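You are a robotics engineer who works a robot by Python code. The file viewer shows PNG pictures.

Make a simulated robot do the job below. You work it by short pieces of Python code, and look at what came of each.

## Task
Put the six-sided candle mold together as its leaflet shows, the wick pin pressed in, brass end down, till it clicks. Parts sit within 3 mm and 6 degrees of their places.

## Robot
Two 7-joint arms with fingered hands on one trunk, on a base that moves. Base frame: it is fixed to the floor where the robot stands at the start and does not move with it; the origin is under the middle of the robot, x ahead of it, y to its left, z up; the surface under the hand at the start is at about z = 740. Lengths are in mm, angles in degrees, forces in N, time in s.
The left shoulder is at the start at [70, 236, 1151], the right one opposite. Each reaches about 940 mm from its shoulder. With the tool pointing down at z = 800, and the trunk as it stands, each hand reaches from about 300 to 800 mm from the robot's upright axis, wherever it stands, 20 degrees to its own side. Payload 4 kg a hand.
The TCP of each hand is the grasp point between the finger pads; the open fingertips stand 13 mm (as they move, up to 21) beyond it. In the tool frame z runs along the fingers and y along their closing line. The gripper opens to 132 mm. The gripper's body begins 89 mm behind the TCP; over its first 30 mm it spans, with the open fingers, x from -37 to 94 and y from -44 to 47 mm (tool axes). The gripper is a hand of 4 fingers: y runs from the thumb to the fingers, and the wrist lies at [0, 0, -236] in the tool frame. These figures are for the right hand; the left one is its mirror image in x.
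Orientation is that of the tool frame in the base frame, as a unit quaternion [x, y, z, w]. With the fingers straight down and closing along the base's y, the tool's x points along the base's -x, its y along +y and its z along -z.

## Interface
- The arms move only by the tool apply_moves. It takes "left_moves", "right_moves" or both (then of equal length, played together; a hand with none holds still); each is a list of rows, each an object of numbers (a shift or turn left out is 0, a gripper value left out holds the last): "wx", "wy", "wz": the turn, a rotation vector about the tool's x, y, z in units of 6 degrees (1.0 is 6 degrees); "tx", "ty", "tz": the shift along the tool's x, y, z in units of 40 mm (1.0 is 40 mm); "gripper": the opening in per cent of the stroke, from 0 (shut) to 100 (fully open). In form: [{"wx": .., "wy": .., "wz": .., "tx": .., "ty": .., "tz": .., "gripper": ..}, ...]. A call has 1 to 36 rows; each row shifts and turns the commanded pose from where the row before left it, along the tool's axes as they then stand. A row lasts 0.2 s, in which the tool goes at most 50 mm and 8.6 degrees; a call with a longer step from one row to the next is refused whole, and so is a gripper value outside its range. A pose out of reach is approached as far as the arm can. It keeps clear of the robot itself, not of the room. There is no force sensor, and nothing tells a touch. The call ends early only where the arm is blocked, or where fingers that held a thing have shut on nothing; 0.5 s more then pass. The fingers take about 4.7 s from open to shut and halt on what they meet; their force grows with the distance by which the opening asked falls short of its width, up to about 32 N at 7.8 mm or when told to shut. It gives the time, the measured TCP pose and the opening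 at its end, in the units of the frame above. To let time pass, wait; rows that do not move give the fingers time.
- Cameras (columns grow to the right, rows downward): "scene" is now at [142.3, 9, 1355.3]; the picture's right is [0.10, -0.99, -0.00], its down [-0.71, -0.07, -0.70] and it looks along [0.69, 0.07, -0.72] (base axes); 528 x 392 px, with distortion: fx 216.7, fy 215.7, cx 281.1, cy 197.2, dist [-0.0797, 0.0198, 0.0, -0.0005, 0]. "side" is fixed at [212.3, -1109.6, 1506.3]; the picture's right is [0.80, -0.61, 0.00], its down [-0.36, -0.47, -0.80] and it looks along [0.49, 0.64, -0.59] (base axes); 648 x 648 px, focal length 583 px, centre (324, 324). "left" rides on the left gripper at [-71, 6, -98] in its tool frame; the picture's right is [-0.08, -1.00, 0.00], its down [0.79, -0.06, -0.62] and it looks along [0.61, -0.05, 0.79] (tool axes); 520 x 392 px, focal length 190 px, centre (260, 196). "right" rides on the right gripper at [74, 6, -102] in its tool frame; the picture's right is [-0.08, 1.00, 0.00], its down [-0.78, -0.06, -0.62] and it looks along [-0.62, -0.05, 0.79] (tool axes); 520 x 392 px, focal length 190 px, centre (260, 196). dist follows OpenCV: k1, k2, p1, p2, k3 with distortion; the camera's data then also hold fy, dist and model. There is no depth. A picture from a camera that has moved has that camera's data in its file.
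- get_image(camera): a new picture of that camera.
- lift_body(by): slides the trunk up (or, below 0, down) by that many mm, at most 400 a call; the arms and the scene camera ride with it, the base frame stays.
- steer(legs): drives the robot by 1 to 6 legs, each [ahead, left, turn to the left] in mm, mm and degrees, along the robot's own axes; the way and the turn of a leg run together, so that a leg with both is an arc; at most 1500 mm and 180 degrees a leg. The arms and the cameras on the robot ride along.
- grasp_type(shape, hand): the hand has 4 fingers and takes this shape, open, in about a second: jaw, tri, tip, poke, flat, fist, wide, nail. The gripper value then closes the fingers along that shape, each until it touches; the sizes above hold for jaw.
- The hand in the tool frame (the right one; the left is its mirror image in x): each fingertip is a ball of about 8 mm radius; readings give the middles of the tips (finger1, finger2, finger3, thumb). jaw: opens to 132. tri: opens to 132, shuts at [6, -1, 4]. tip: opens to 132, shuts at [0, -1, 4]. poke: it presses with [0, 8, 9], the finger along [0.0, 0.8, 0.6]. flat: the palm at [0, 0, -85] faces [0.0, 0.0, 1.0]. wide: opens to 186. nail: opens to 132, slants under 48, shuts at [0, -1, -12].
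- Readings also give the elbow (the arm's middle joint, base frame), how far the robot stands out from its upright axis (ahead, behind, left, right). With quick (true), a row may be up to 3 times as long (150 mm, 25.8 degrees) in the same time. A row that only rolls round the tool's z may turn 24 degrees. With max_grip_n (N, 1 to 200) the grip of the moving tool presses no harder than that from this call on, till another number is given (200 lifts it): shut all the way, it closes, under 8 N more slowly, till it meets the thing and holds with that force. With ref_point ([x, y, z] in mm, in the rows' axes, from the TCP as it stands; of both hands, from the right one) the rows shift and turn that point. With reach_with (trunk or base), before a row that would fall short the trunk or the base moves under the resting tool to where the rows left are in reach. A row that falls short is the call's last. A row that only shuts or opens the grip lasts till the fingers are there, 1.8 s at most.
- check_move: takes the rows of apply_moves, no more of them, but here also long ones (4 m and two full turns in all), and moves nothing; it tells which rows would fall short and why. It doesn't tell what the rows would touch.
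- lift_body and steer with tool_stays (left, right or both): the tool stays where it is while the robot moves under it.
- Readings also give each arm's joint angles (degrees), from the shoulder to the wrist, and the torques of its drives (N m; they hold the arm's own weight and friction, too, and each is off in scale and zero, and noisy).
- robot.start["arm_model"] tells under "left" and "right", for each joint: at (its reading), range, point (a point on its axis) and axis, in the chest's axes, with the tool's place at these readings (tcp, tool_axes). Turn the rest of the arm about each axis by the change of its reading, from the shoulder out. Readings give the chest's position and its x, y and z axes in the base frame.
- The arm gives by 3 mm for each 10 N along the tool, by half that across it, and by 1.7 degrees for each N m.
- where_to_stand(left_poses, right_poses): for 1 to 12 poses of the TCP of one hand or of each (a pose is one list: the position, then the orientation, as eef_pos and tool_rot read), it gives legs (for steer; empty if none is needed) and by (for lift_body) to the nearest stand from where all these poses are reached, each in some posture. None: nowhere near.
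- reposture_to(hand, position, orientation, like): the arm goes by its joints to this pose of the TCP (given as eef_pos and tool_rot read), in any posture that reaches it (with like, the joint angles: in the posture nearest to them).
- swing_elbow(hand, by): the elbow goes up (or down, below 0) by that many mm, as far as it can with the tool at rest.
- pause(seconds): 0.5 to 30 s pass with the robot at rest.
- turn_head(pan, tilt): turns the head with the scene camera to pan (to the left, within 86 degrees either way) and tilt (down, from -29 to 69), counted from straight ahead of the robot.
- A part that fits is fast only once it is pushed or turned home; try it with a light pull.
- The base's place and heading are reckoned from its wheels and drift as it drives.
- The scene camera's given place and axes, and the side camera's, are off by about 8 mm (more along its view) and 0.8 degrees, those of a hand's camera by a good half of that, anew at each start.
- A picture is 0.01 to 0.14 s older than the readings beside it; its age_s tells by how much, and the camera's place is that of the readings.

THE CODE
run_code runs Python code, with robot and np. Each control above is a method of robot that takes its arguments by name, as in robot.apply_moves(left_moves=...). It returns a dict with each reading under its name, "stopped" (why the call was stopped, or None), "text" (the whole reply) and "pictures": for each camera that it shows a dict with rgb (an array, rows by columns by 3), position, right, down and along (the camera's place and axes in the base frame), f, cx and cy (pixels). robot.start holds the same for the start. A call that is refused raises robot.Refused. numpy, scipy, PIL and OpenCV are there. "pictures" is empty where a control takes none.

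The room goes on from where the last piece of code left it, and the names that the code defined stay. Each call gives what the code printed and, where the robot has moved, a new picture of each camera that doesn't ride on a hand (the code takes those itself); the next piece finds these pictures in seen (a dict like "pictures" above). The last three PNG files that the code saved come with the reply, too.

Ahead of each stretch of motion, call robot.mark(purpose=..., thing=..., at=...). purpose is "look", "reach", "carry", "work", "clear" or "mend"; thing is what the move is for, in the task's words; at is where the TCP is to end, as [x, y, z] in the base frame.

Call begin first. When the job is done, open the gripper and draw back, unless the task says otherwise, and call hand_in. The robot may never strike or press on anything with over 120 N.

Request:
begin()

```text
The code runs in /workdir/runs/start0.
time_s: 0.0
left_eef_pos: [442.9, 199.3, 1070.4]
left_tool_rot: [0.0, 1.0, 0.0, -0.001]
left_finger_gap: 131.9
left_shape: jaw
left_fingertips: [[-23.1, 73.8, 5.0], [0.5, 73.6, 4.8], [23.1, 73.8, 5.0], [-0.5, -75.7, 4.1]]
left_joint angles: [142.2, 38.7, -113.8, 115.7, -83.7, 40.0, -109.3]
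left_joint torques: [18.31, -4.06, 4.0, -3.52, -0.02, 0.11, -0.11]
left_elbow: [257.2, 431.0, 1372.9]
right_eef_pos: [543.1, -237.3, 1002.3]
right_tool_rot: [0.0, 1.0, 0.0, -0.001]
right_finger_gap: 131.9
right_shape: jaw
right_fingertips: [[23.4, 73.9, 4.7], [0.0, 73.3, 5.0], [-23.2, 74.1, 5.6], [-0.1, -75.1, 4.1]]
right_joint angles: [127.8, 36.2, -117.1, 96.6, -83.7, 29.0, 54.8]
right_joint torques: [24.02, -4.46, 7.9, -4.42, 0.14, -0.43, -0.2]
right_elbow: [313.7, -419.0, 1317.7]
trunk travel left (down, up): [-630.0, 310.0]
robot x, y, heading: [0.4, -0.1, -0.0]
stands out: [598.0, 288.0, 507.0, 500.0]
chest position: [3.9, -0.5, 1149.4]
chest axes: [[1.0, 0.0, -0.0034], [0.0, 1.0, 0.0], [0.0034, 0.0, 1.0]]
head pan, tilt: [5.8, 45.7]
at 0 s; pictures: scene, side
```

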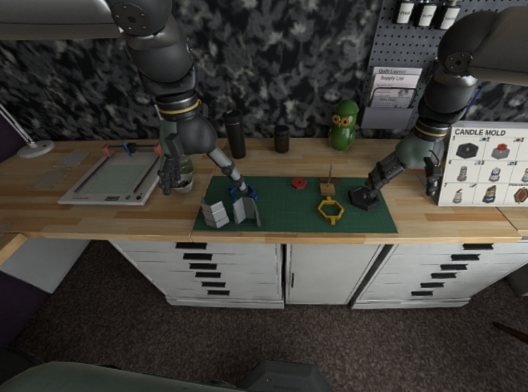

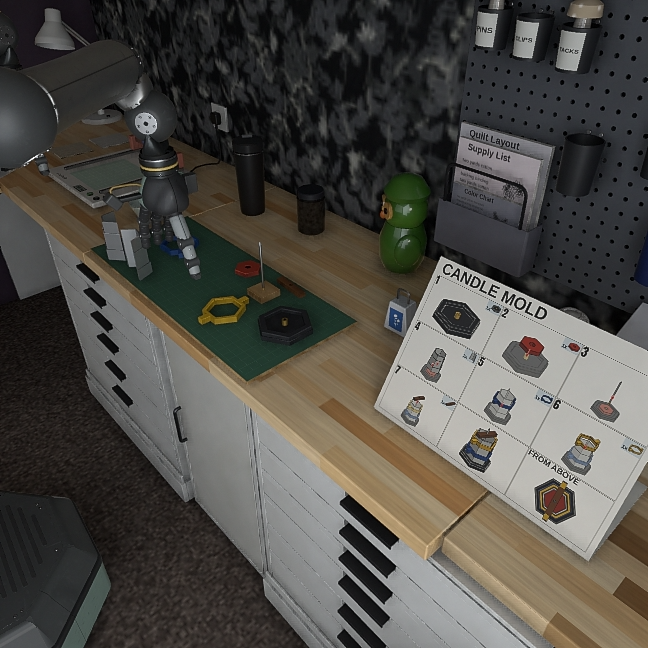

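```python
from PIL import Image
import cv2
print(robot.start.keys())
P={}
for c in ['scene','side','left','right']:
    r=robot.get_image(camera=c)
    P[c]=r['pictures'][c]
    print(c,{k:v for k,v in P[c].items() if k!='rgb'})
def crop(p,box,s,name):
    im=Image.fromarray(p['rgb'] if isinstance(p,dict) else p).crop(box)
    im=im.resize((int(im.width*s),int(im.height*s)),Image.BICUBIC); im.save(name)
crop(P['side'],(370,240,648,570),4,'leaf.png')
crop(P['right'],(0,0,520,392),2,'r.png')
crop(P['left'],(0,0,520,392),2,'l.png')
print(robot.start['arm_model'])
```

```text
dict_keys(['stopped', 'text', 'time_s', 'left_eef_pos', 'left_tool_rot', 'left_finger_gap', 'left_shape', 'left_fingertips', 'left_joint angles', 'left_joint torques', 'left_elbow', 'right_eef_pos', 'right_tool_rot', 'right_finger_gap', 'right_shape', 'right_fingertips', 'right_joint angles', 'right_joint torques', 'right_elbow', 'trunk travel left (down, up)', 'robot x, y, heading', 'stands out', 'chest position', 'chest axes', 'head pan, tilt', 'pictures', 'arm_model'])
scene {'position': array([ 142.3,    9. , 1355.3]), 'right': array([ 1.018e-01, -9.948e-01, -4.000e-04]), 'down': array([-0.7139, -0.0728, -0.6964]), 'along': array([ 0.6928,  0.0712, -0.7176]), 'f': 216.7, 'cx': 281.1, 'cy': 197.2, 'fy': 215.7, 'dist': array([-0.0797,  0.0198,  0.    , -0.0005,  0.    ]), 'model': 'radial', 'age_s': 0.022}
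side {'position': array([  212.3, -1109.6,  1506.3]), 'right': array([ 0.7953, -0.6062,  0.    ]), 'down': array([-0.36  , -0.4723, -0.8045]), 'along': array([ 0.4877,  0.6398, -0.5939]), 'f': 582.7, 'cx': 324.0, 'cy': 324.0, 'age_s': 0.073}
left {'position': array([ 514.2,  203.1, 1168.3]), 'right': array([ 0.0785, -0.9969, -0.0011]), 'down': array([-0.7848, -0.0624,  0.6165]), 'along': array([-0.6148, -0.0476, -0.7873]), 'f': 189.7, 'cx': 260.0, 'cy': 196.0, 'age_s': 0.031}
right {'position': array([ 470.7, -231.4, 1102.9]), 'right': array([7.870e-02, 9.969e-01, 4.000e-04]), 'down': array([ 0.7861, -0.0623,  0.615 ]), 'along': array([ 0.6131, -0.0481, -0.7885]), 'f': 189.7, 'cx': 260.0, 'cy': 196.0, 'age_s': 0.032}
{'left': {'at': [142.22, 38.69, -113.85, 115.67, -83.71, 40.0, -109.35], 'range': [[-66.0, 170.0], [-23.0, 147.0], [-147.0, 147.0], [2.0, 144.0], [-84.0, 84.0], [-115.0, 115.0], [-172.0, 172.0]], 'point': [[66.1, 162.3, 0.5], [66.1, 235.5, 0.5], [115.7, 300.7, 65.0], [252.4, 430.3, 221.8], [386.2, 182.1, 219.2], [434.1, 198.9, 159.4], [434.4, 198.9, 104.4]], 'axis': [[0.0, -1.0, 0.0], [-0.7925, 0.0, 0.6099], [-0.476, -0.6251, -0.6185], [0.5707, 0.3156, -0.7581], [-0.7189, -0.2541, -0.6469], [-0.3319, 0.9433, -0.0018], [-0.0058, -0.0002, 1.0]], 'slides': [False, False, False, False, False, False, False], 'tcp': [435.5, 198.9, -77.0], 'tool_axes': [[-1.0, -0.0006, -0.0058], [-0.0006, 1.0, 0.0002], [0.0058, 0.0002, -1.0]]}, 'right': {'at': [127.76, 36.24, -117.1, 96.62, -83.73, 28.98, 54.79], 'range': [[-66.0, 170.0], [-23.0, 147.0], [-147.0, 147.0], [2.0, 144.0], [-84.0, 84.0], [-115.0, 115.0], [-172.0, 172.0]], 'point': [[66.1, -162.2, 0.5], [66.1, -235.5, 0.5], [132.4, -297.1, 52.2], [308.8, -418.3, 171.7], [504.1, -215.2, 161.1], [535.5, -237.2, 92.6], [535.8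, -237.2, 37.6]], 'axis': [[0.0, -1.0, 0.0], [0.615, 0.0, -0.7885], [0.636, -0.5912, 0.496], [-0.3351, 0.3674, 0.8676], [0.7119, -0.5045, 0.4886], [0.5769, 0.8168, 0.0028], [0.0055, -0.0004, -1.0]], 'slides': [False, False, False, False, False, False, False], 'tcp': [536.8, -237.3, -143.7], 'tool_axes': [[-1.0, 0.0005, -0.0055], [0.0005, 1.0, -0.0004], [0.0055, -0.0004, -1.0]]}}
at 0 s; pictures: leaf.png, r.png, l.png
```

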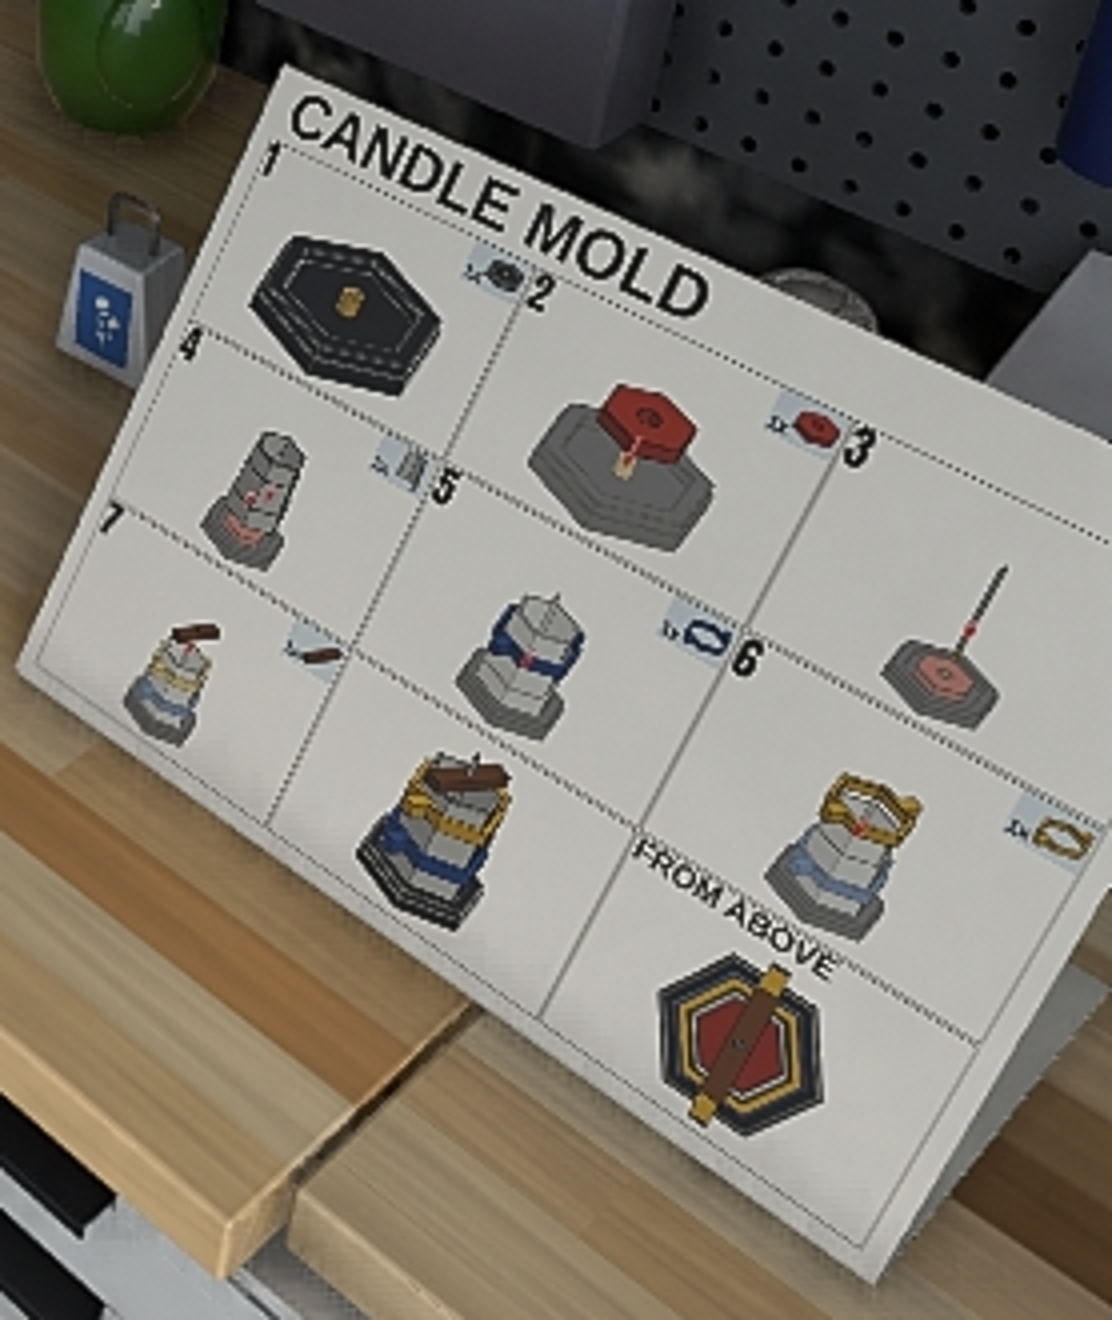

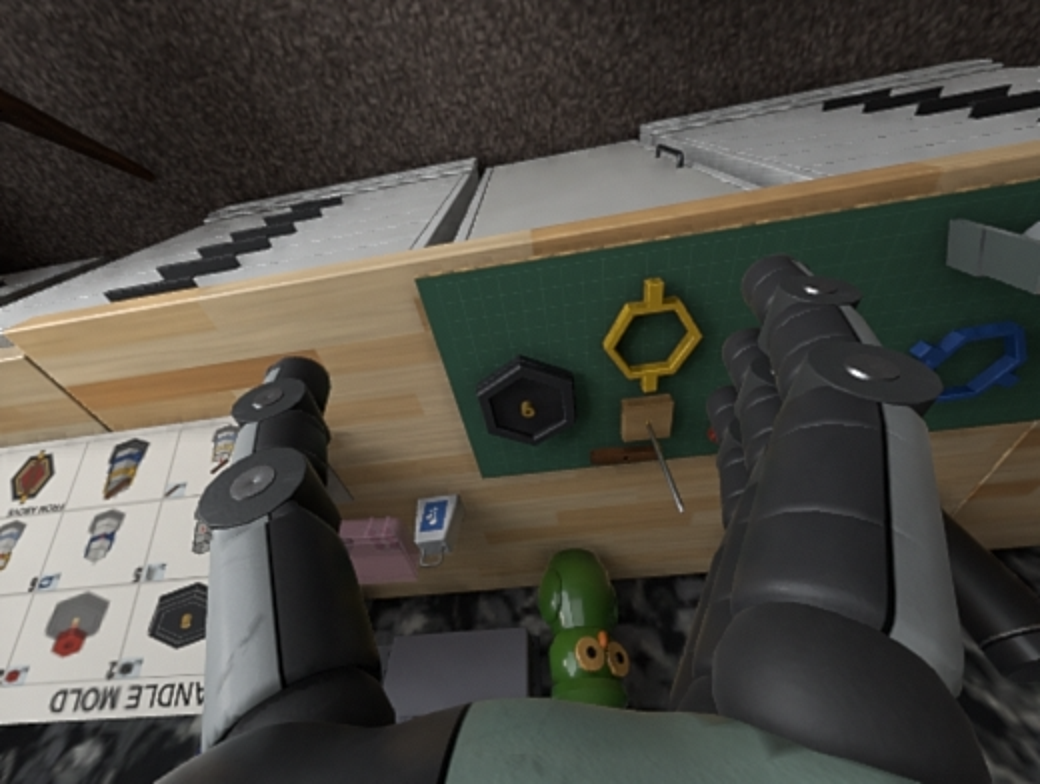

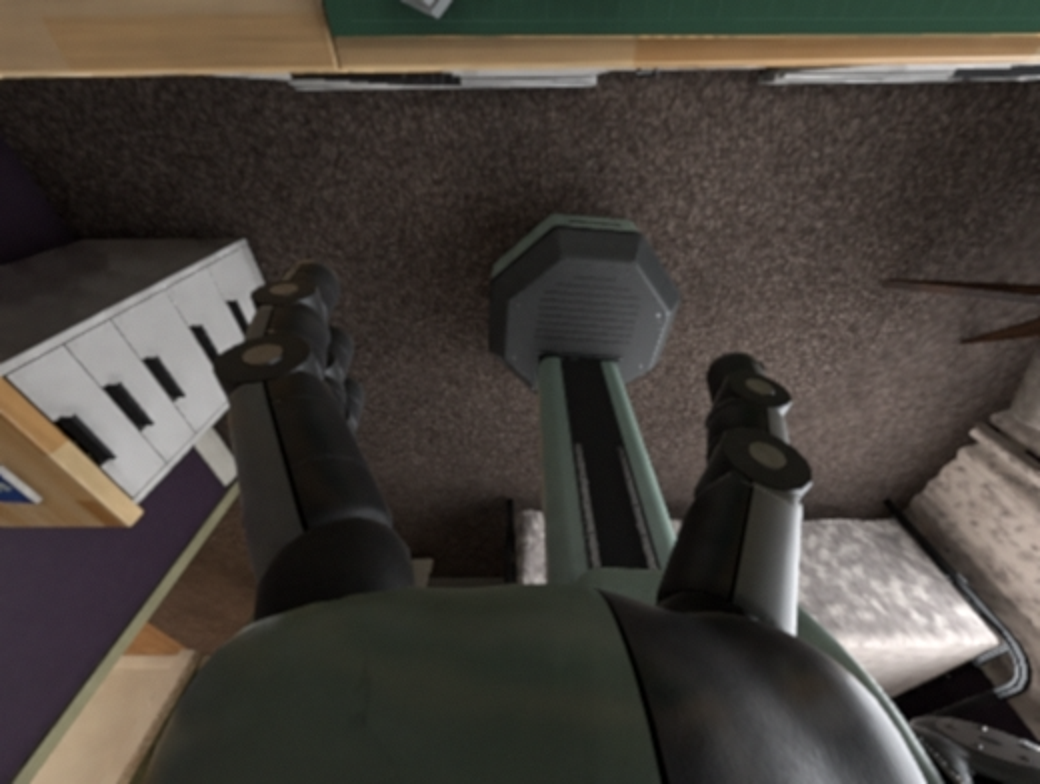

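```python
def avg(c,n=6):
    ims=[robot.get_image(camera=c)['pictures'][c] for i in range(n)]
    p=dict(ims[-1]); p['rgb']=np.clip(np.mean([i['rgb'].astype(float) for i in ims],0)+.5,0,255).astype(np.uint8); return p
for c in ['scene','side','right','left']: P[c]=avg(c,8)
P0=dict(P)
src=np.float32([[370+284/4,240+65/4],[370+1112/4+45,240+440/4+20.4],[370+876/4,240+1282/4],[370+18/4,240+668/4]])
W,H=1500,1300
M=cv2.getPerspectiveTransform(src-0.5,np.float32([[0,0],[W,0],[W,H],[0,H]]))
Image.fromarray(cv2.warpPerspective(P['side']['rgb'],M,(W,H),flags=cv2.INTER_LANCZOS4)).save('leaf.png')
crop(P['side'],(80,180,370,390),5,'a.png')
crop(P['scene'],(185,150,405,245),7,'b.png')
print(robot.get_image(camera='side')['text'])
```

```text
taken
at 0 s; pictures: leaf.png, a.png, b.png
```

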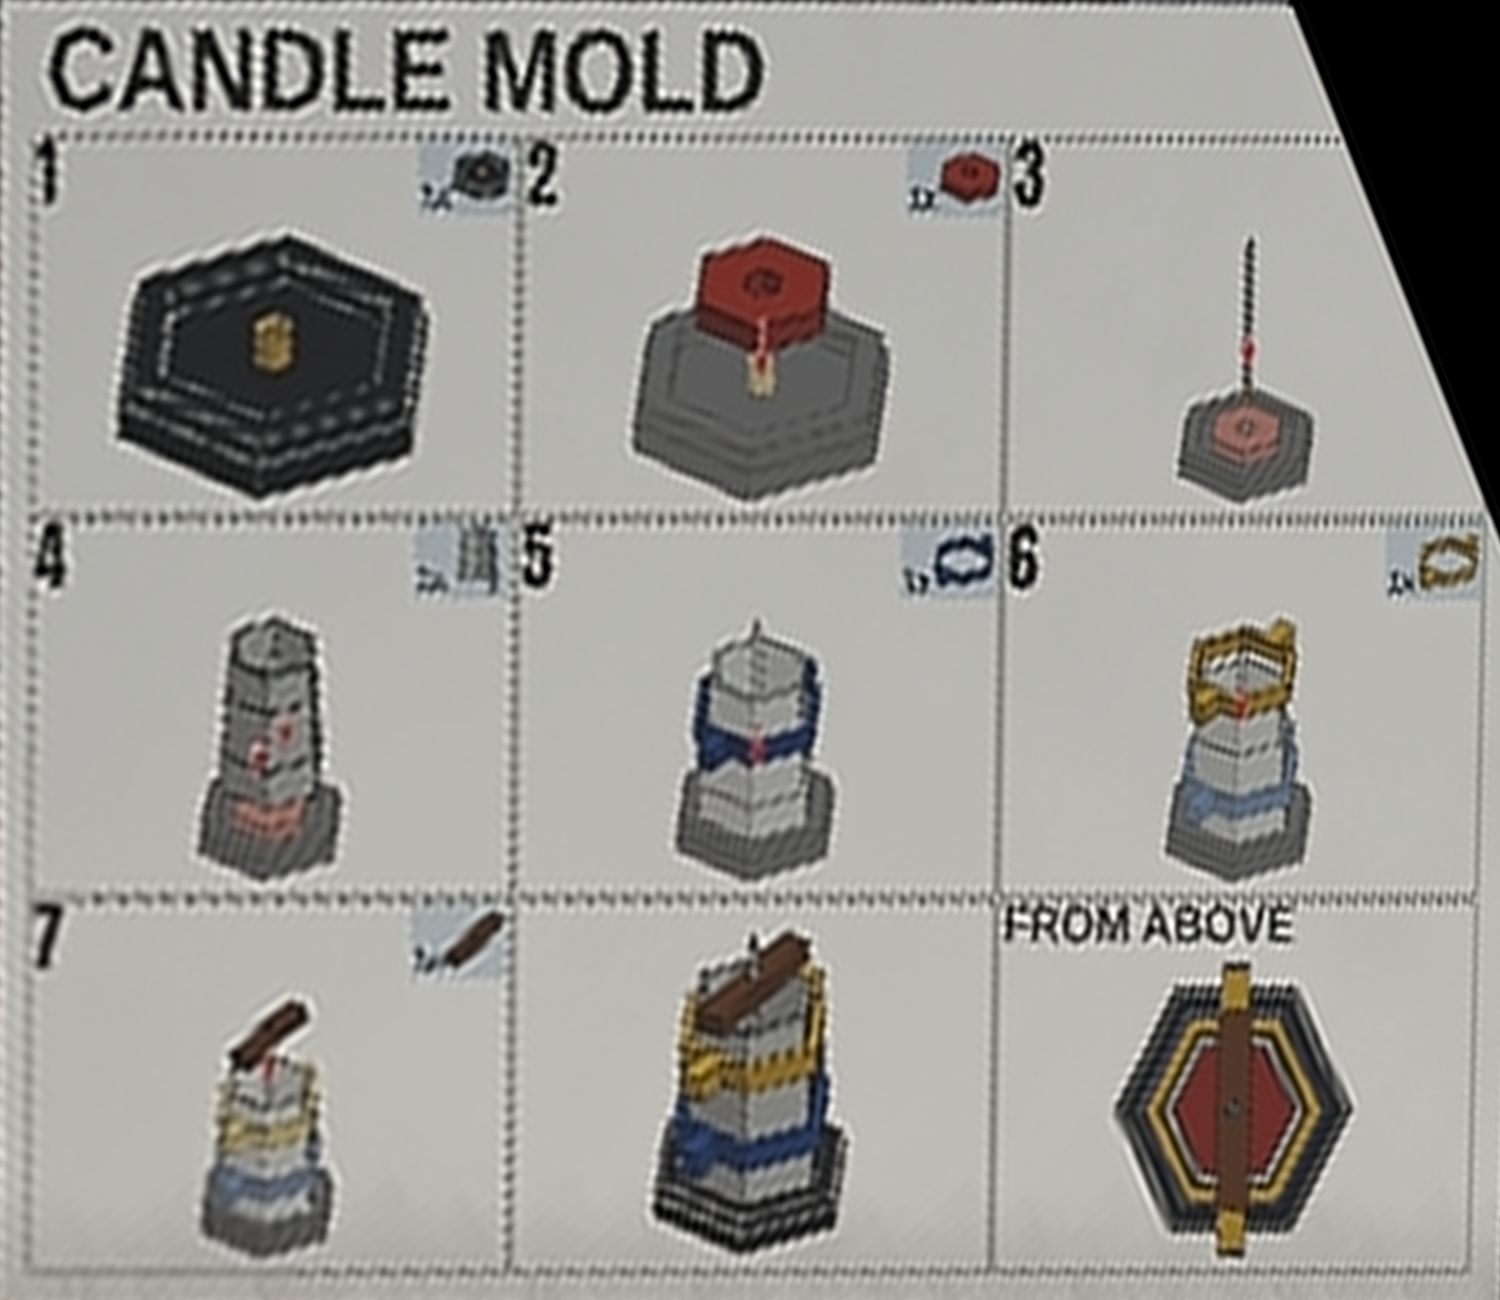

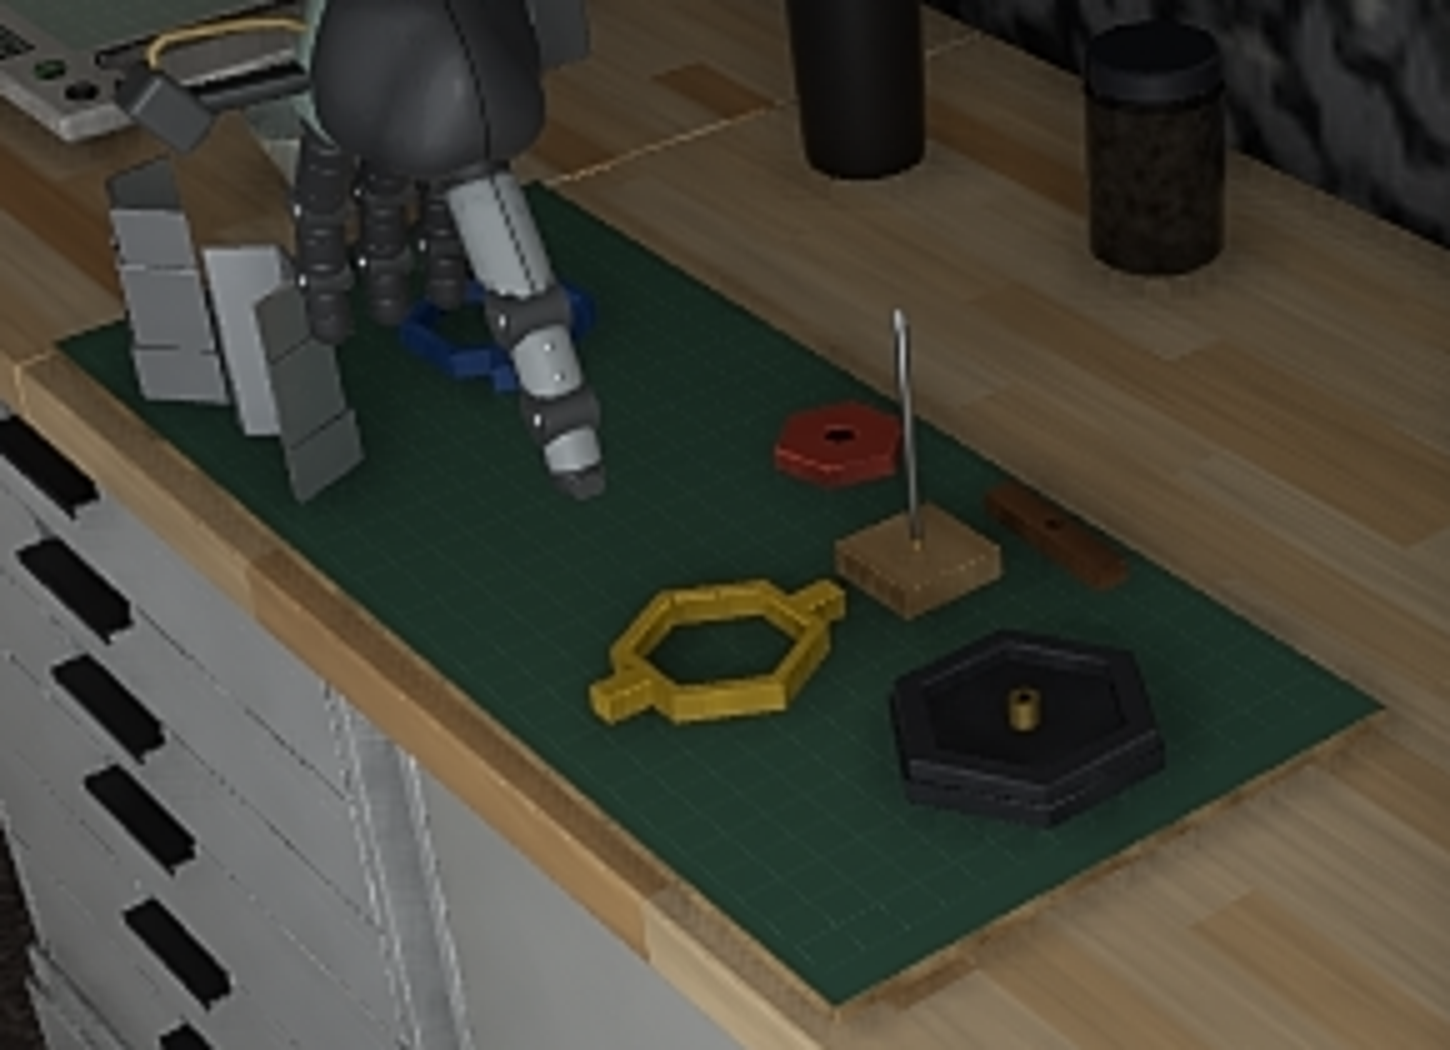

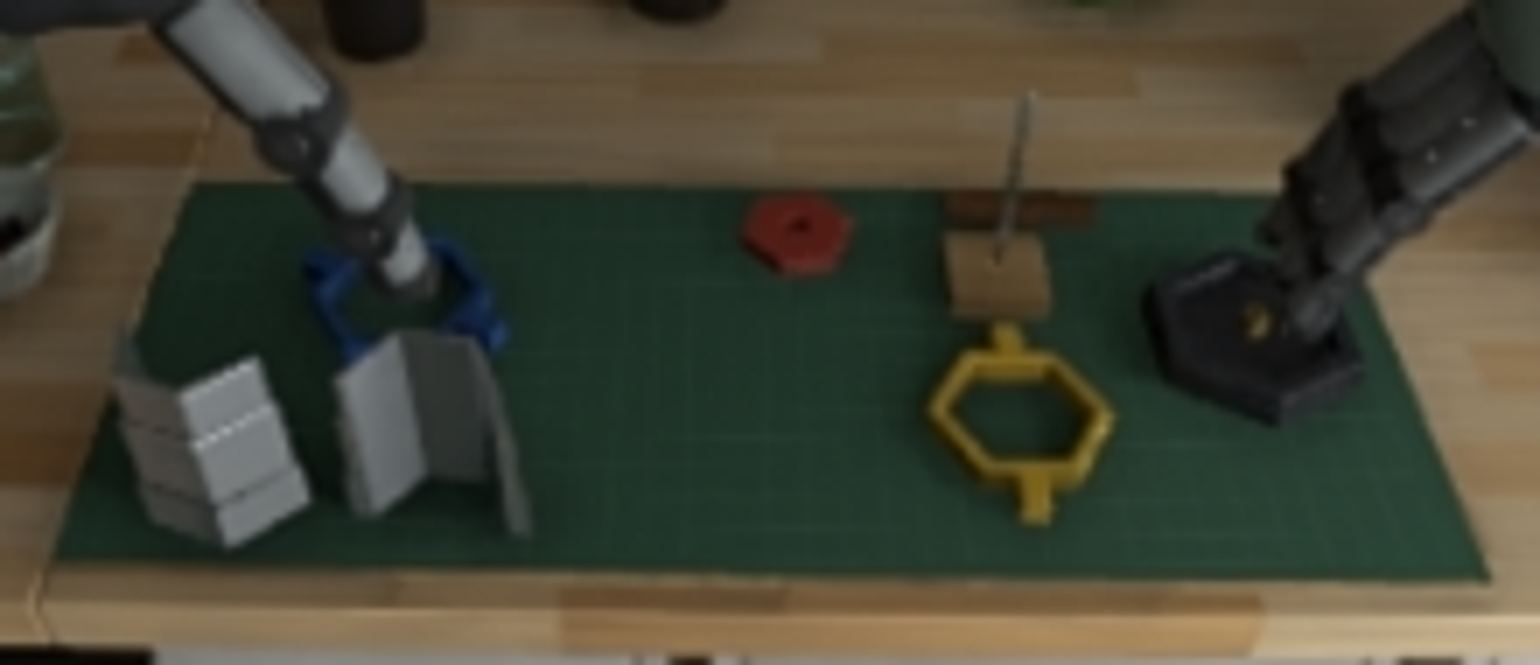

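```python
from scipy.spatial.transform import Rotation as Rot
from scipy.optimize import least_squares
np.set_printoptions(precision=2,suppress=True)
def proj(p,X):
    X=np.atleast_2d(X).astype(float)-p['position']
    z=X@p['along']; x=X@p['right']/z; y=X@p['down']/z
    if 'dist' in p:
        k1,k2,p1,p2,k3=p['dist']; r2=x*x+y*y; k=1+k1*r2+k2*r2**2+k3*r2**3
        x,y=x*k+2*p1*x*y+p2*(r2+2*x*x), y*k+p1*(r2+2*y*y)+2*p2*x*y
    return np.c_[p['cx']+p['f']*x, p['cy']+p.get('fy',p['f'])*y]
def ray(p,uv):
    x=(uv[0]-p['cx'])/p['f']; y=(uv[1]-p['cy'])/p.get('fy',p['f'])
    if 'dist' in p:
        x,y=cv2.undistortPoints(np.array([[[x,y]]],float),np.eye(3),np.array(p['dist']))[0,0]
    d=p['along']+x*p['right']+y*p['down']; return d/np.linalg.norm(d)
def onz(p,uv,z):
    d=ray(p,uv); return p['position']+d*(z-p['position'][2])/d[2]
def tri(obs):
    A=np.zeros((3,3));b=np.zeros(3)
    for p,uv in obs:
        d=ray(p,uv);M=np.eye(3)-np.outer(d,d);A+=M;b+=M@p['position']
    X=np.linalg.solve(A,b); return X,[ (proj(p,X)[0]-uv).round(1) for p,uv in obs]
sd=lambda u,v:(80+u/5,180+v/5)
sc=lambda u,v:(185+u/7,150+v/7)
rr=lambda u,v:(u/2,v/2)
S,C,R=P['side'],P['scene'],P['right']
pts={'matFR':[(S,sd(838,1005)),(C,sc(1492,580)),(R,rr(416,279))],
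'matBR':[(S,sd(1386,708)),(R,rr(482,478))],
'matFL':[(S,sd(55,343)),(C,sc(52,560))],
'matBL':[(S,sd(535,180)),(C,sc(193,182))],
'pintop':[(S,sd(899,310)),(C,sc(1031,92)),(R,rr(682,512))],
'pinbot':[(S,sd(917,547)),(C,sc(998,263)),(R,rr(648,423))],
'boss':[(S,sd(1024,696)),(C,sc(1262,315)),(R,rr(527,411))],
'red':[(S,sd(839,435)),(C,sc(799,226))],
'bar':[(S,sd(1053,524)),(R,rr(627,456))],
}
for k,o in pts.items(): print(k,*tri(o))
crop(P['right'],(220,90,520,270),5,'a.png')
crop(P['side'],(90,200,170,290),12,'b.png')
crop(P['scene'],(195,175,275,235),14,'c.png')
```

```text
matFR [ 603.65 -347.46  744.05] [array([-1.3,  0.9]), array([-1.2, -0.6]), array([-2. ,  0.6])]
matBR [ 906.26 -321.77  740.84] [array([ 0.2, -0.3]), array([-0.1, -0.3])]
matFL [548.03 362.7  740.27] [array([-0.5,  0.7]), array([-0. , -0.7])]
matBL [842.91 387.47 738.1 ] [array([-0.4,  1. ]), array([-0.1, -0.7])]
pintop [ 792.95 -107.61  885.05] [array([-1.4, -0.2]), array([-0.8, -1.3]), array([-3.4, -1.7])]
pinbot [ 793.52 -107.91  760.68] [array([-1.2, -0.6]), array([-1.1, -0.8]), array([-3.1, -0.9])]
boss [ 757.77 -250.86  769.06] [array([-1.1,  0.7]), array([-1.1, -0.9]), array([-2.2, -0.2])]
red [819.92   3.36 754.72] [array([-0.5,  1. ]), array([-0. , -0.7])]
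bar [ 868.51 -116.1   747.53] [array([ 0.1, -0.2]), array([-0.1, -0.2])]
at 0 s; pictures: a.png, b.png, c.png
```

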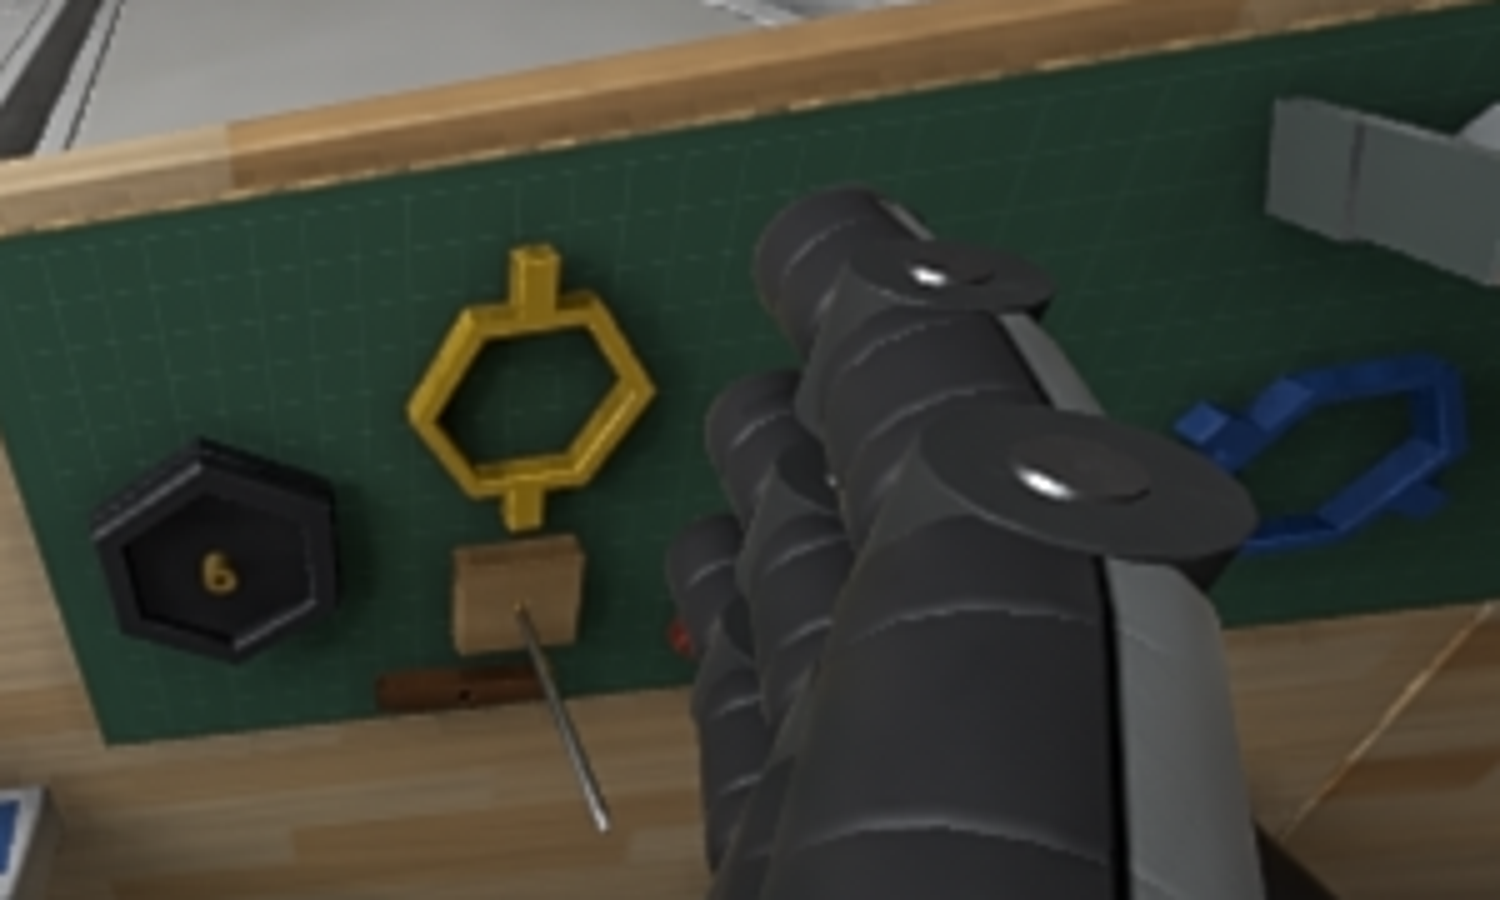

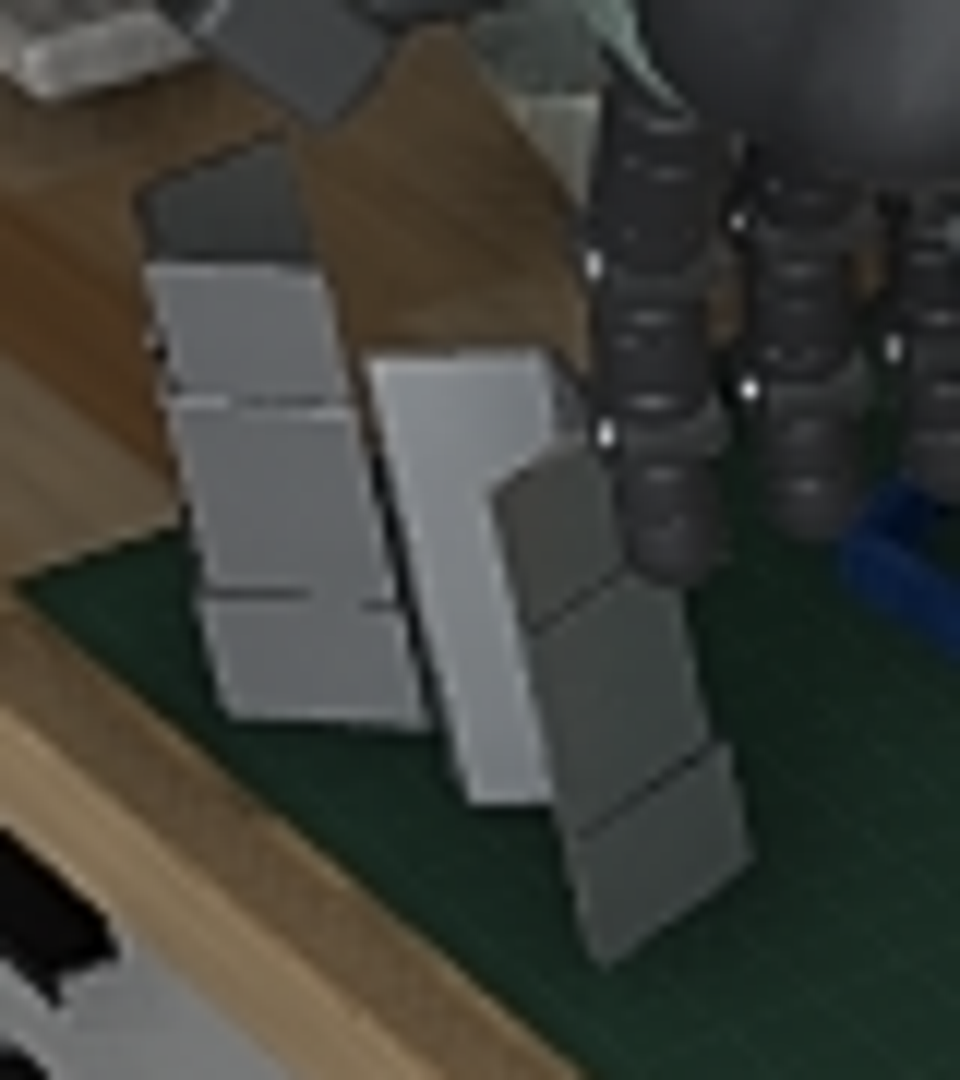

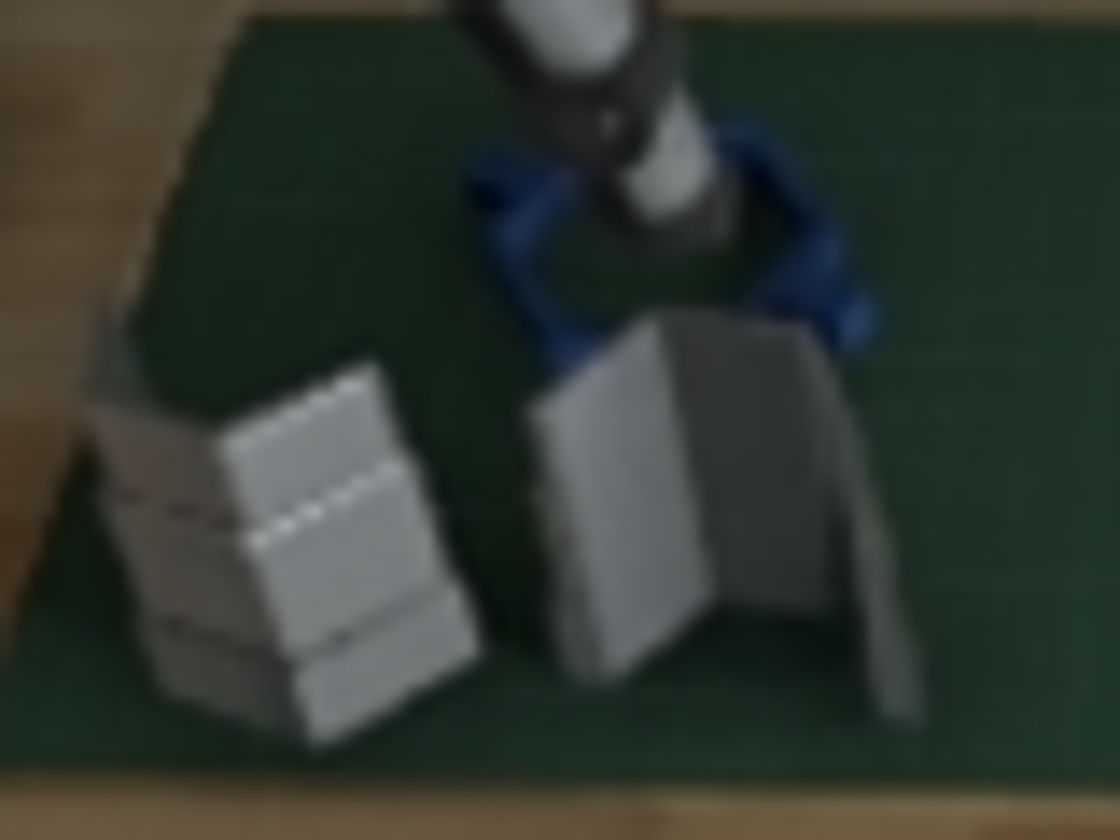

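```python
r5=lambda u,v:(220+u/5,90+v/5)
def poly(p,f,uvs,z,name):
    X=np.array([onz(p,f(*uv),z) for uv in uvs]); c=X.mean(0); d=X-c
    print(name,'c',c,'r',np.hypot(d[:,0],d[:,1]),'ang',np.degrees(np.arctan2(d[:,1],d[:,0]))); return X
poly(R,r5,[(200,456),(327,497),(333,612),(237,662),(118,628),(95,532)],762,'base out')
poly(R,r5,[(207,490),(303,520),(310,600),(232,645),(140,618),(122,545)],762,'base in')
poly(S,sd,[(1005,630),(1135,652),(1163,740),(1050,795),(905,770),(892,685)],762,'base out S')
poly(R,r5,[(470,320),(592,308),(655,392),(585,485),(472,497),(410,412)],753,'yel out')
poly(R,r5,[(535,255),(523,530)],753,'yel lugs')
poly(S,sd,[(800,410),(862,401),(905,425),(893,460),(830,472),(775,448)],752,'red S')
poly(R,r5,[(1205,420),(1425,510)],750,'blue lugs')
s12=lambda u,v:(90+u/12,200+v/12); c14=lambda u,v:(195+u/14,175+v/14)
for n,a,b in [('B top0',(322,265),(376,360)),('B top1',(145,265),(220,440)),('B top2',(135,190),(85,395)),('B top3',(288,138),(105,290)),('B bot0',(430,728),(485,655)),('B bot1',(228,716),(315,750)),
 ('A top0',(368,358),(532,408)),('A top1',(542,352),(658,315)),('A top3',(492,488),(880,490)),('A top2',(602,420),(805,330)),('A bot0',(470,803),(605,682)),('A bot3',(600,968),(920,725))]:
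    print(n,*tri([(S,s12(*a)),(C,c14(*b))]))
for uv in [(0,235),(230,125),(700,40)]: print('edge',onz(R,r5(*uv),740))
print('owl',tri([(S,(405,175)),(C,(346,101))]), 'leaflet TL',tri([(S,(441,256)),(C,(452,121))]), 'leaflet BL',tri([(S,(374,407)),(C,(438,205))]))
print('thermos',tri([(S,(248,140)),(C,(233,112))]),'jar',tri([(S,(311,188)),(C,(282,127))]))
print('bottle',onz(C,(183,187),740))
crop(P['scene'],(130,90,270,240),7,'c.png')
```

```text
base out c [ 759.76 -245.45  762.  ] r [64.29 63.55 62.73 63.06 62.35 60.77] ang [-176.81  126.78   59.52    4.89  -56.72 -115.98]
base in c [ 761.7 -245.3  762. ] r [48.05 48.79 47.67 48.65 48.43 47.86] ang [-177.55  124.98   63.77    3.99  -56.96 -114.74]
base out S c [ 760.84 -251.12  762.  ] r [62.19 63.81 63.6  61.07 64.26 62.12] ang [  64.13    6.01  -57.   -114.53 -175.96  125.17]
yel out c [ 687.41 -107.73  753.  ] r [51.24 47.17 51.47 52.88 50.29 50.72] ang [-145.18  157.07   93.18   34.82  -23.43  -91.35]
yel lugs c [ 687.45 -108.45  753.  ] r [67.56 67.56] ang [-174.59    5.41]
red S c [827.37   8.71 752.  ] r [35.69 34.84 31.42 35.48 34.92 35.37] ang [  97.46   43.53  -17.93  -78.66 -132.88  162.46]
blue lugs c [748.79 250.41 750.  ] r [71.25 71.25] ang [-114.48   65.52]
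B top0 [599.   248.72 848.5 ] [array([-0.4,  0.7]), array([-0. , -0.6])]
B top1 [572.19 277.91 845.85] [array([-0.2,  0.4]), array([-0. , -0.4])]
B top2 [583.28 314.44 845.27] [array([-0.3,  0.5]), array([-0. , -0.4])]
B top3 [619.61 323.6  842.89] [array([-0.3,  0.6]), array([-0. , -0.5])]
B bot0 [596.28 240.7  742.46] [array([-0.5,  0.8]), array([-0. , -0.7])]
B bot1 [564.48 276.45 739.93] [array([-0.6,  0.9]), array([-0. , -0.8])]
A top0 [592.5  210.62 844.22] [array([-0.5,  0.9]), array([-0. , -0.8])]
A top1 [620.92 187.2  847.07] [array([-0.3,  0.6]), array([-0. , -0.5])]
A top3 [581.68 127.6  847.54] [array([-2. ,  3.2]), array([-0.1, -2.8])]
A top2 [618.84 151.68 847.46] [array([-0.3,  0.5]), array([-0. , -0.4])]
A bot0 [591.87 208.42 740.94] [array([-0.5,  0.7]), array([-0. , -0.6])]
A bot3 [586.08 126.32 742.7 ] [array([-0.6,  0.9]), array([-0. , -0.7])]
edge [ 601.07 -319.89  740.  ]
edge [ 567.35 -227.94  740.  ]
edge [552.23 -64.19 740.  ]
owl (array([1156.29, -184.09,  972.11]), [array([-0.3,  1.3]), array([-0. , -0.7])]) leaflet TL (array([ 909.35, -531.99, 1010.35]), [array([ 1.5, -4.4]), array([-0.2,  2.3])]) leaflet BL (array([ 753.2 , -550.94,  744.9 ]), [array([-0.3,  0.6]), array([-0. , -0.3])])
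thermos (array([1025.5 ,  308.83,  950.86]), [array([0. , 0.1]), array([-0., -0.])]) jar (array([1090.42,  102.19,  858.83]), [array([-0.3,  1.1]), array([-0.1, -0.7])])
bottle [754.3  487.69 740.  ]
at 0 s; pictures: c.png
```

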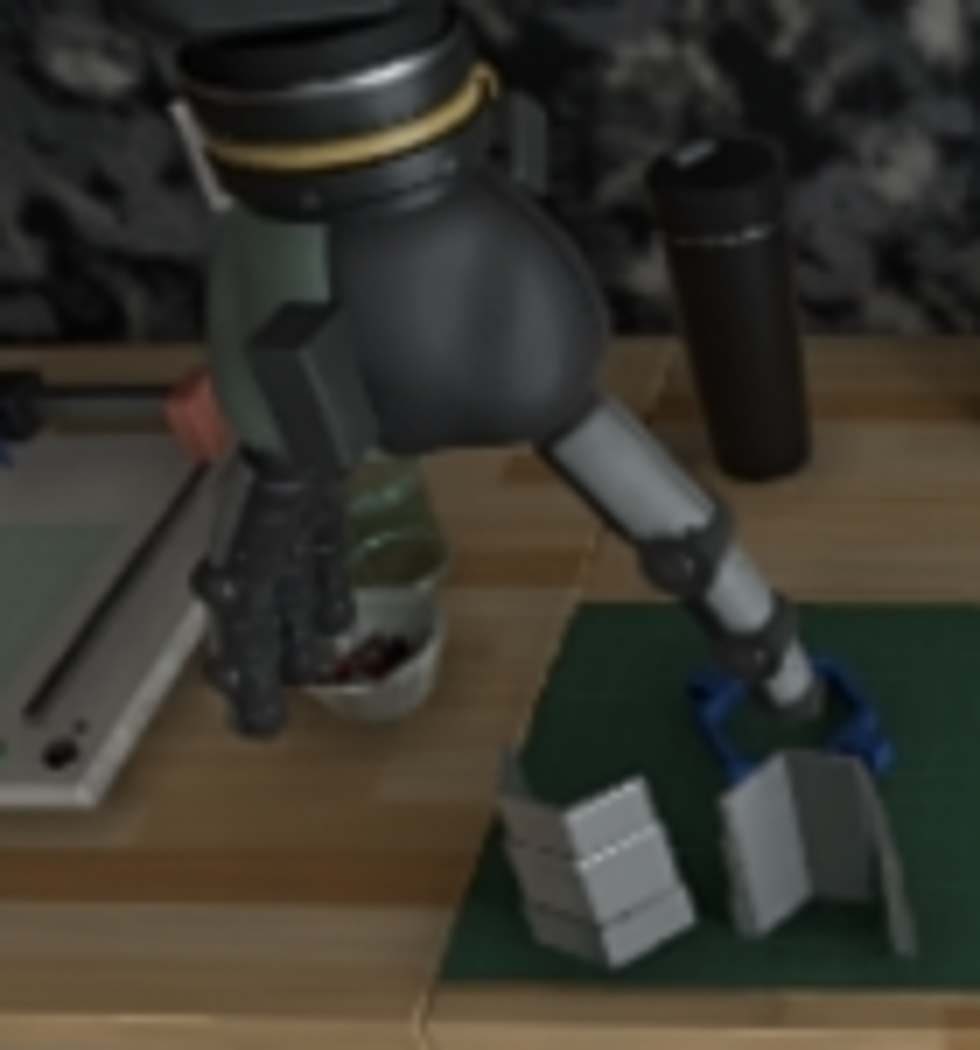

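```python
AM=robot.start['arm_model']['right']
q0=np.array(AM['at']);QR=np.array(AM['range']);PT=np.array(AM['point']);AX=np.array(AM['axis']);AX/=np.linalg.norm(AX,axis=1)[:,None]
def rv(v): return cv2.Rodrigues(np.asarray(v,float))[0]
def fk(q):
    Rm=np.eye(3);t=np.zeros(3);js=[]
    for i in range(7):
        js.append(Rm@PT[i]+t)
        Ri=rv(AX[i]*np.radians(q[i]-q0[i])); t=t+Rm@(PT[i]-Ri@PT[i]); Rm=Rm@Ri
    return Rm@np.array(AM['tcp'])+t, Rm@np.array(AM['tool_axes']).T, np.array(js)
R0=np.diag([-1.,1,-1])
def Rz(a): return rv([0,0,np.radians(a)])
def Ry(a): return rv([0,np.radians(a),0])
def Rx(a): return rv([np.radians(a),0,0])
def ori(psi,tilt=0): return Rz(psi)@Ry(-tilt)@R0
print(ori(0,35))
def ik(p,Rm,qi):
    mid=QR.mean(1);hw=(QR[:,1]-QR[:,0])/2
    def f(q):
        a,b,_=fk(q); return np.r_[a-p,300*cv2.Rodrigues(b@Rm.T)[0].ravel(),1.0*((q-mid)/hw)**3]
    s=least_squares(f,np.clip(qi,QR[:,0]+1,QR[:,1]-1),bounds=(QR[:,0],QR[:,1]),max_nfev=60)
    return s.x,np.linalg.norm(s.fun[:6]),np.min(np.minimum(s.x-QR[:,0],QR[:,1]-s.x))
poses={'red':([825,6,748],-18,0),'base':([760,-248,765],4,0),'pinup':([793,-108,910],4,0),'pinb':([760,-248,910],4,0),'A':([620,170,835],86,35),'B':([578,296,835],74,35),'shp':([760,-248,900],4,35),'blue':([749,250,748],35,0),'ringup':([760,-248,920],64,0),'yel':([687,-108,748],-26,0),'bar':([868,-116,748],94,0)}
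import time
for st in [(200,60,0,0),(200,60,0,120),(170,30,25,0),(170,30,25,120),(150,60,25,100),(200,80,20,150)]:
    out=[]
    for k,(p,psi,t) in poses.items():
        Rb=Rz(st[2]); pc=Rb.T@(np.array(p)-[st[0],st[1],1149.4+st[3]])-[4,0,0]
        q,e,m=ik(pc,Rb.T@ori(psi,t),q0); out.append(f'{k}:{e:.0f}/{m:.0f}')
    print(st,' '.join(out))
print(robot.where_to_stand(right_poses=[list(map(float,p))+list(Rot.from_matrix(ori(a,t)).as_quat()) for p,a,t in poses.values()])['text'])
```

```text
[[-0.82  0.    0.57]
 [ 0.    1.    0.  ]
 [-0.57  0.   -0.82]]
(200, 60, 0, 0) red:0/22 base:0/15 pinup:0/11 pinb:0/10 A:0/28 B:0/23 shp:0/19 blue:24/0 ringup:0/11 yel:0/14 bar:0/18
(200, 60, 0, 120) red:0/20 base:0/20 pinup:0/20 pinb:0/14 A:0/38 B:0/26 shp:0/25 blue:27/0 ringup:0/17 yel:0/21 bar:0/23
(170, 30, 25, 0) red:0/14 base:0/7 pinup:0/7 pinb:21/0 A:0/16 B:0/24 shp:0/8 blue:0/19 ringup:27/0 yel:0/15 bar:0/19
(170, 30, 25, 120) red:0/21 base:0/27 pinup:0/12 pinb:0/5 A:0/26 B:0/35 shp:0/15 blue:0/20 ringup:0/2 yel:0/21 bar:0/21
(150, 60, 25, 100) red:0/22 base:0/23 pinup:0/10 pinb:0/3 A:0/24 B:0/30 shp:0/19 blue:0/24 ringup:0/0 yel:0/20 bar:0/24
(200, 80, 20, 150) red:0/22 base:0/31 pinup:0/13 pinb:0/7 A:0/25 B:0/31 shp:0/18 blue:0/21 ringup:0/6 yel:0/27 bar:0/20
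legs: [[225.0, 150.0, 0.0]]
by: -100.0
at 0 s; pictures: scene, side
```

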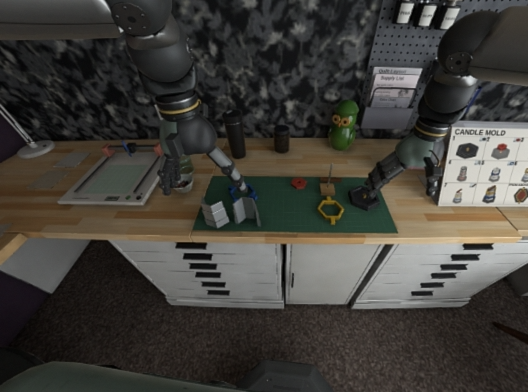

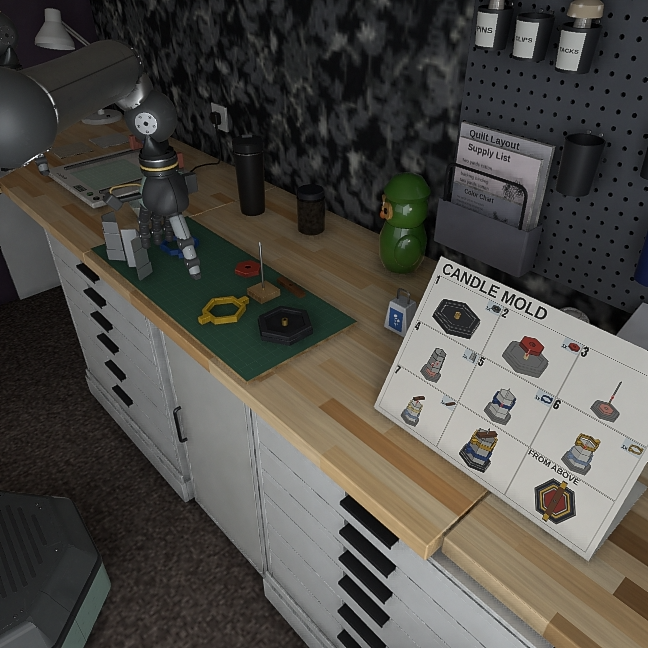

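```python
for st in [(200,140,0,0),(200,150,0,100),(200,150,5,100),(190,100,10,100),(170,120,10,100),(150,80,18,100),(120,60,25,100),(120,40,25,140),(150,60,20,140)]:
    out=[]
    for k,(p,psi,t) in poses.items():
        Rb=Rz(st[2]); pc=Rb.T@(np.array(p)-[st[0],st[1],1149.4+st[3]])-[4,0,0]
        q,e,m=ik(pc,Rb.T@ori(psi,t),q0); out.append(f'{k}:{e:.0f}/{m:.0f}')
    print(st,' '.join(out),'left',Rz(st[2])@[443,199,1070+st[3]]+[st[0],st[1],0])
for uv in [(170,305),(285,307),(465,306)]: print(onz(C,uv,0))
```

```text
(200, 140, 0, 0) red:0/21 base:0/14 pinup:0/9 pinb:0/6 A:0/21 B:0/24 shp:0/24 blue:0/8 ringup:0/8 yel:0/16 bar:0/12 left [ 643.  339. 1070.]
(200, 150, 0, 100) red:0/19 base:0/22 pinup:0/17 pinb:0/11 A:0/29 B:0/31 shp:0/29 blue:0/6 ringup:0/12 yel:0/17 bar:0/14 left [ 643.  349. 1170.]
(200, 150, 5, 100) red:0/23 base:0/22 pinup:0/12 pinb:0/9 A:0/25 B:0/27 shp:0/26 blue:0/14 ringup:0/10 yel:0/18 bar:0/25 left [ 623.97  386.85 1170.  ]
(190, 100, 10, 100) red:0/19 base:0/21 pinup:0/14 pinb:0/10 A:0/26 B:0/31 shp:0/21 blue:0/12 ringup:0/10 yel:0/19 bar:0/24 left [ 591.71  372.9  1170.  ]
(170, 120, 10, 100) red:0/19 base:0/24 pinup:0/12 pinb:0/9 A:0/28 B:0/31 shp:0/22 blue:0/13 ringup:0/9 yel:0/19 bar:0/23 left [ 571.71  392.9  1170.  ]
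(150, 80, 18, 100) red:0/20 base:0/24 pinup:0/12 pinb:0/7 A:0/28 B:0/33 shp:0/22 blue:0/17 ringup:0/6 yel:0/19 bar:0/12 left [ 509.82  406.15 1170.  ]
(120, 60, 25, 100) red:0/21 base:0/17 pinup:0/10 pinb:0/5 A:0/29 B:0/34 shp:0/24 blue:0/20 ringup:0/2 yel:0/22 bar:0/20 left [ 437.39  427.58 1170.  ]
(120, 40, 25, 140) red:0/24 base:0/29 pinup:0/13 pinb:0/9 A:0/35 B:0/41 shp:0/25 blue:0/0 ringup:0/11 yel:0/25 bar:0/22 left [ 437.39  407.58 1210.  ]
(150, 60, 20, 140) red:0/22 base:0/27 pinup:0/13 pinb:0/15 A:0/33 B:0/38 shp:0/23 blue:0/11 ringup:0/12 yel:0/23 bar:0/5 left [ 498.22  398.51 1210.  ]
[478.84 716.18   0.  ]
[548.9  27.8   0. ]
[  638.04 -1071.28     0.  ]
at 0 s; pictures: none, as the robot has not moved
```

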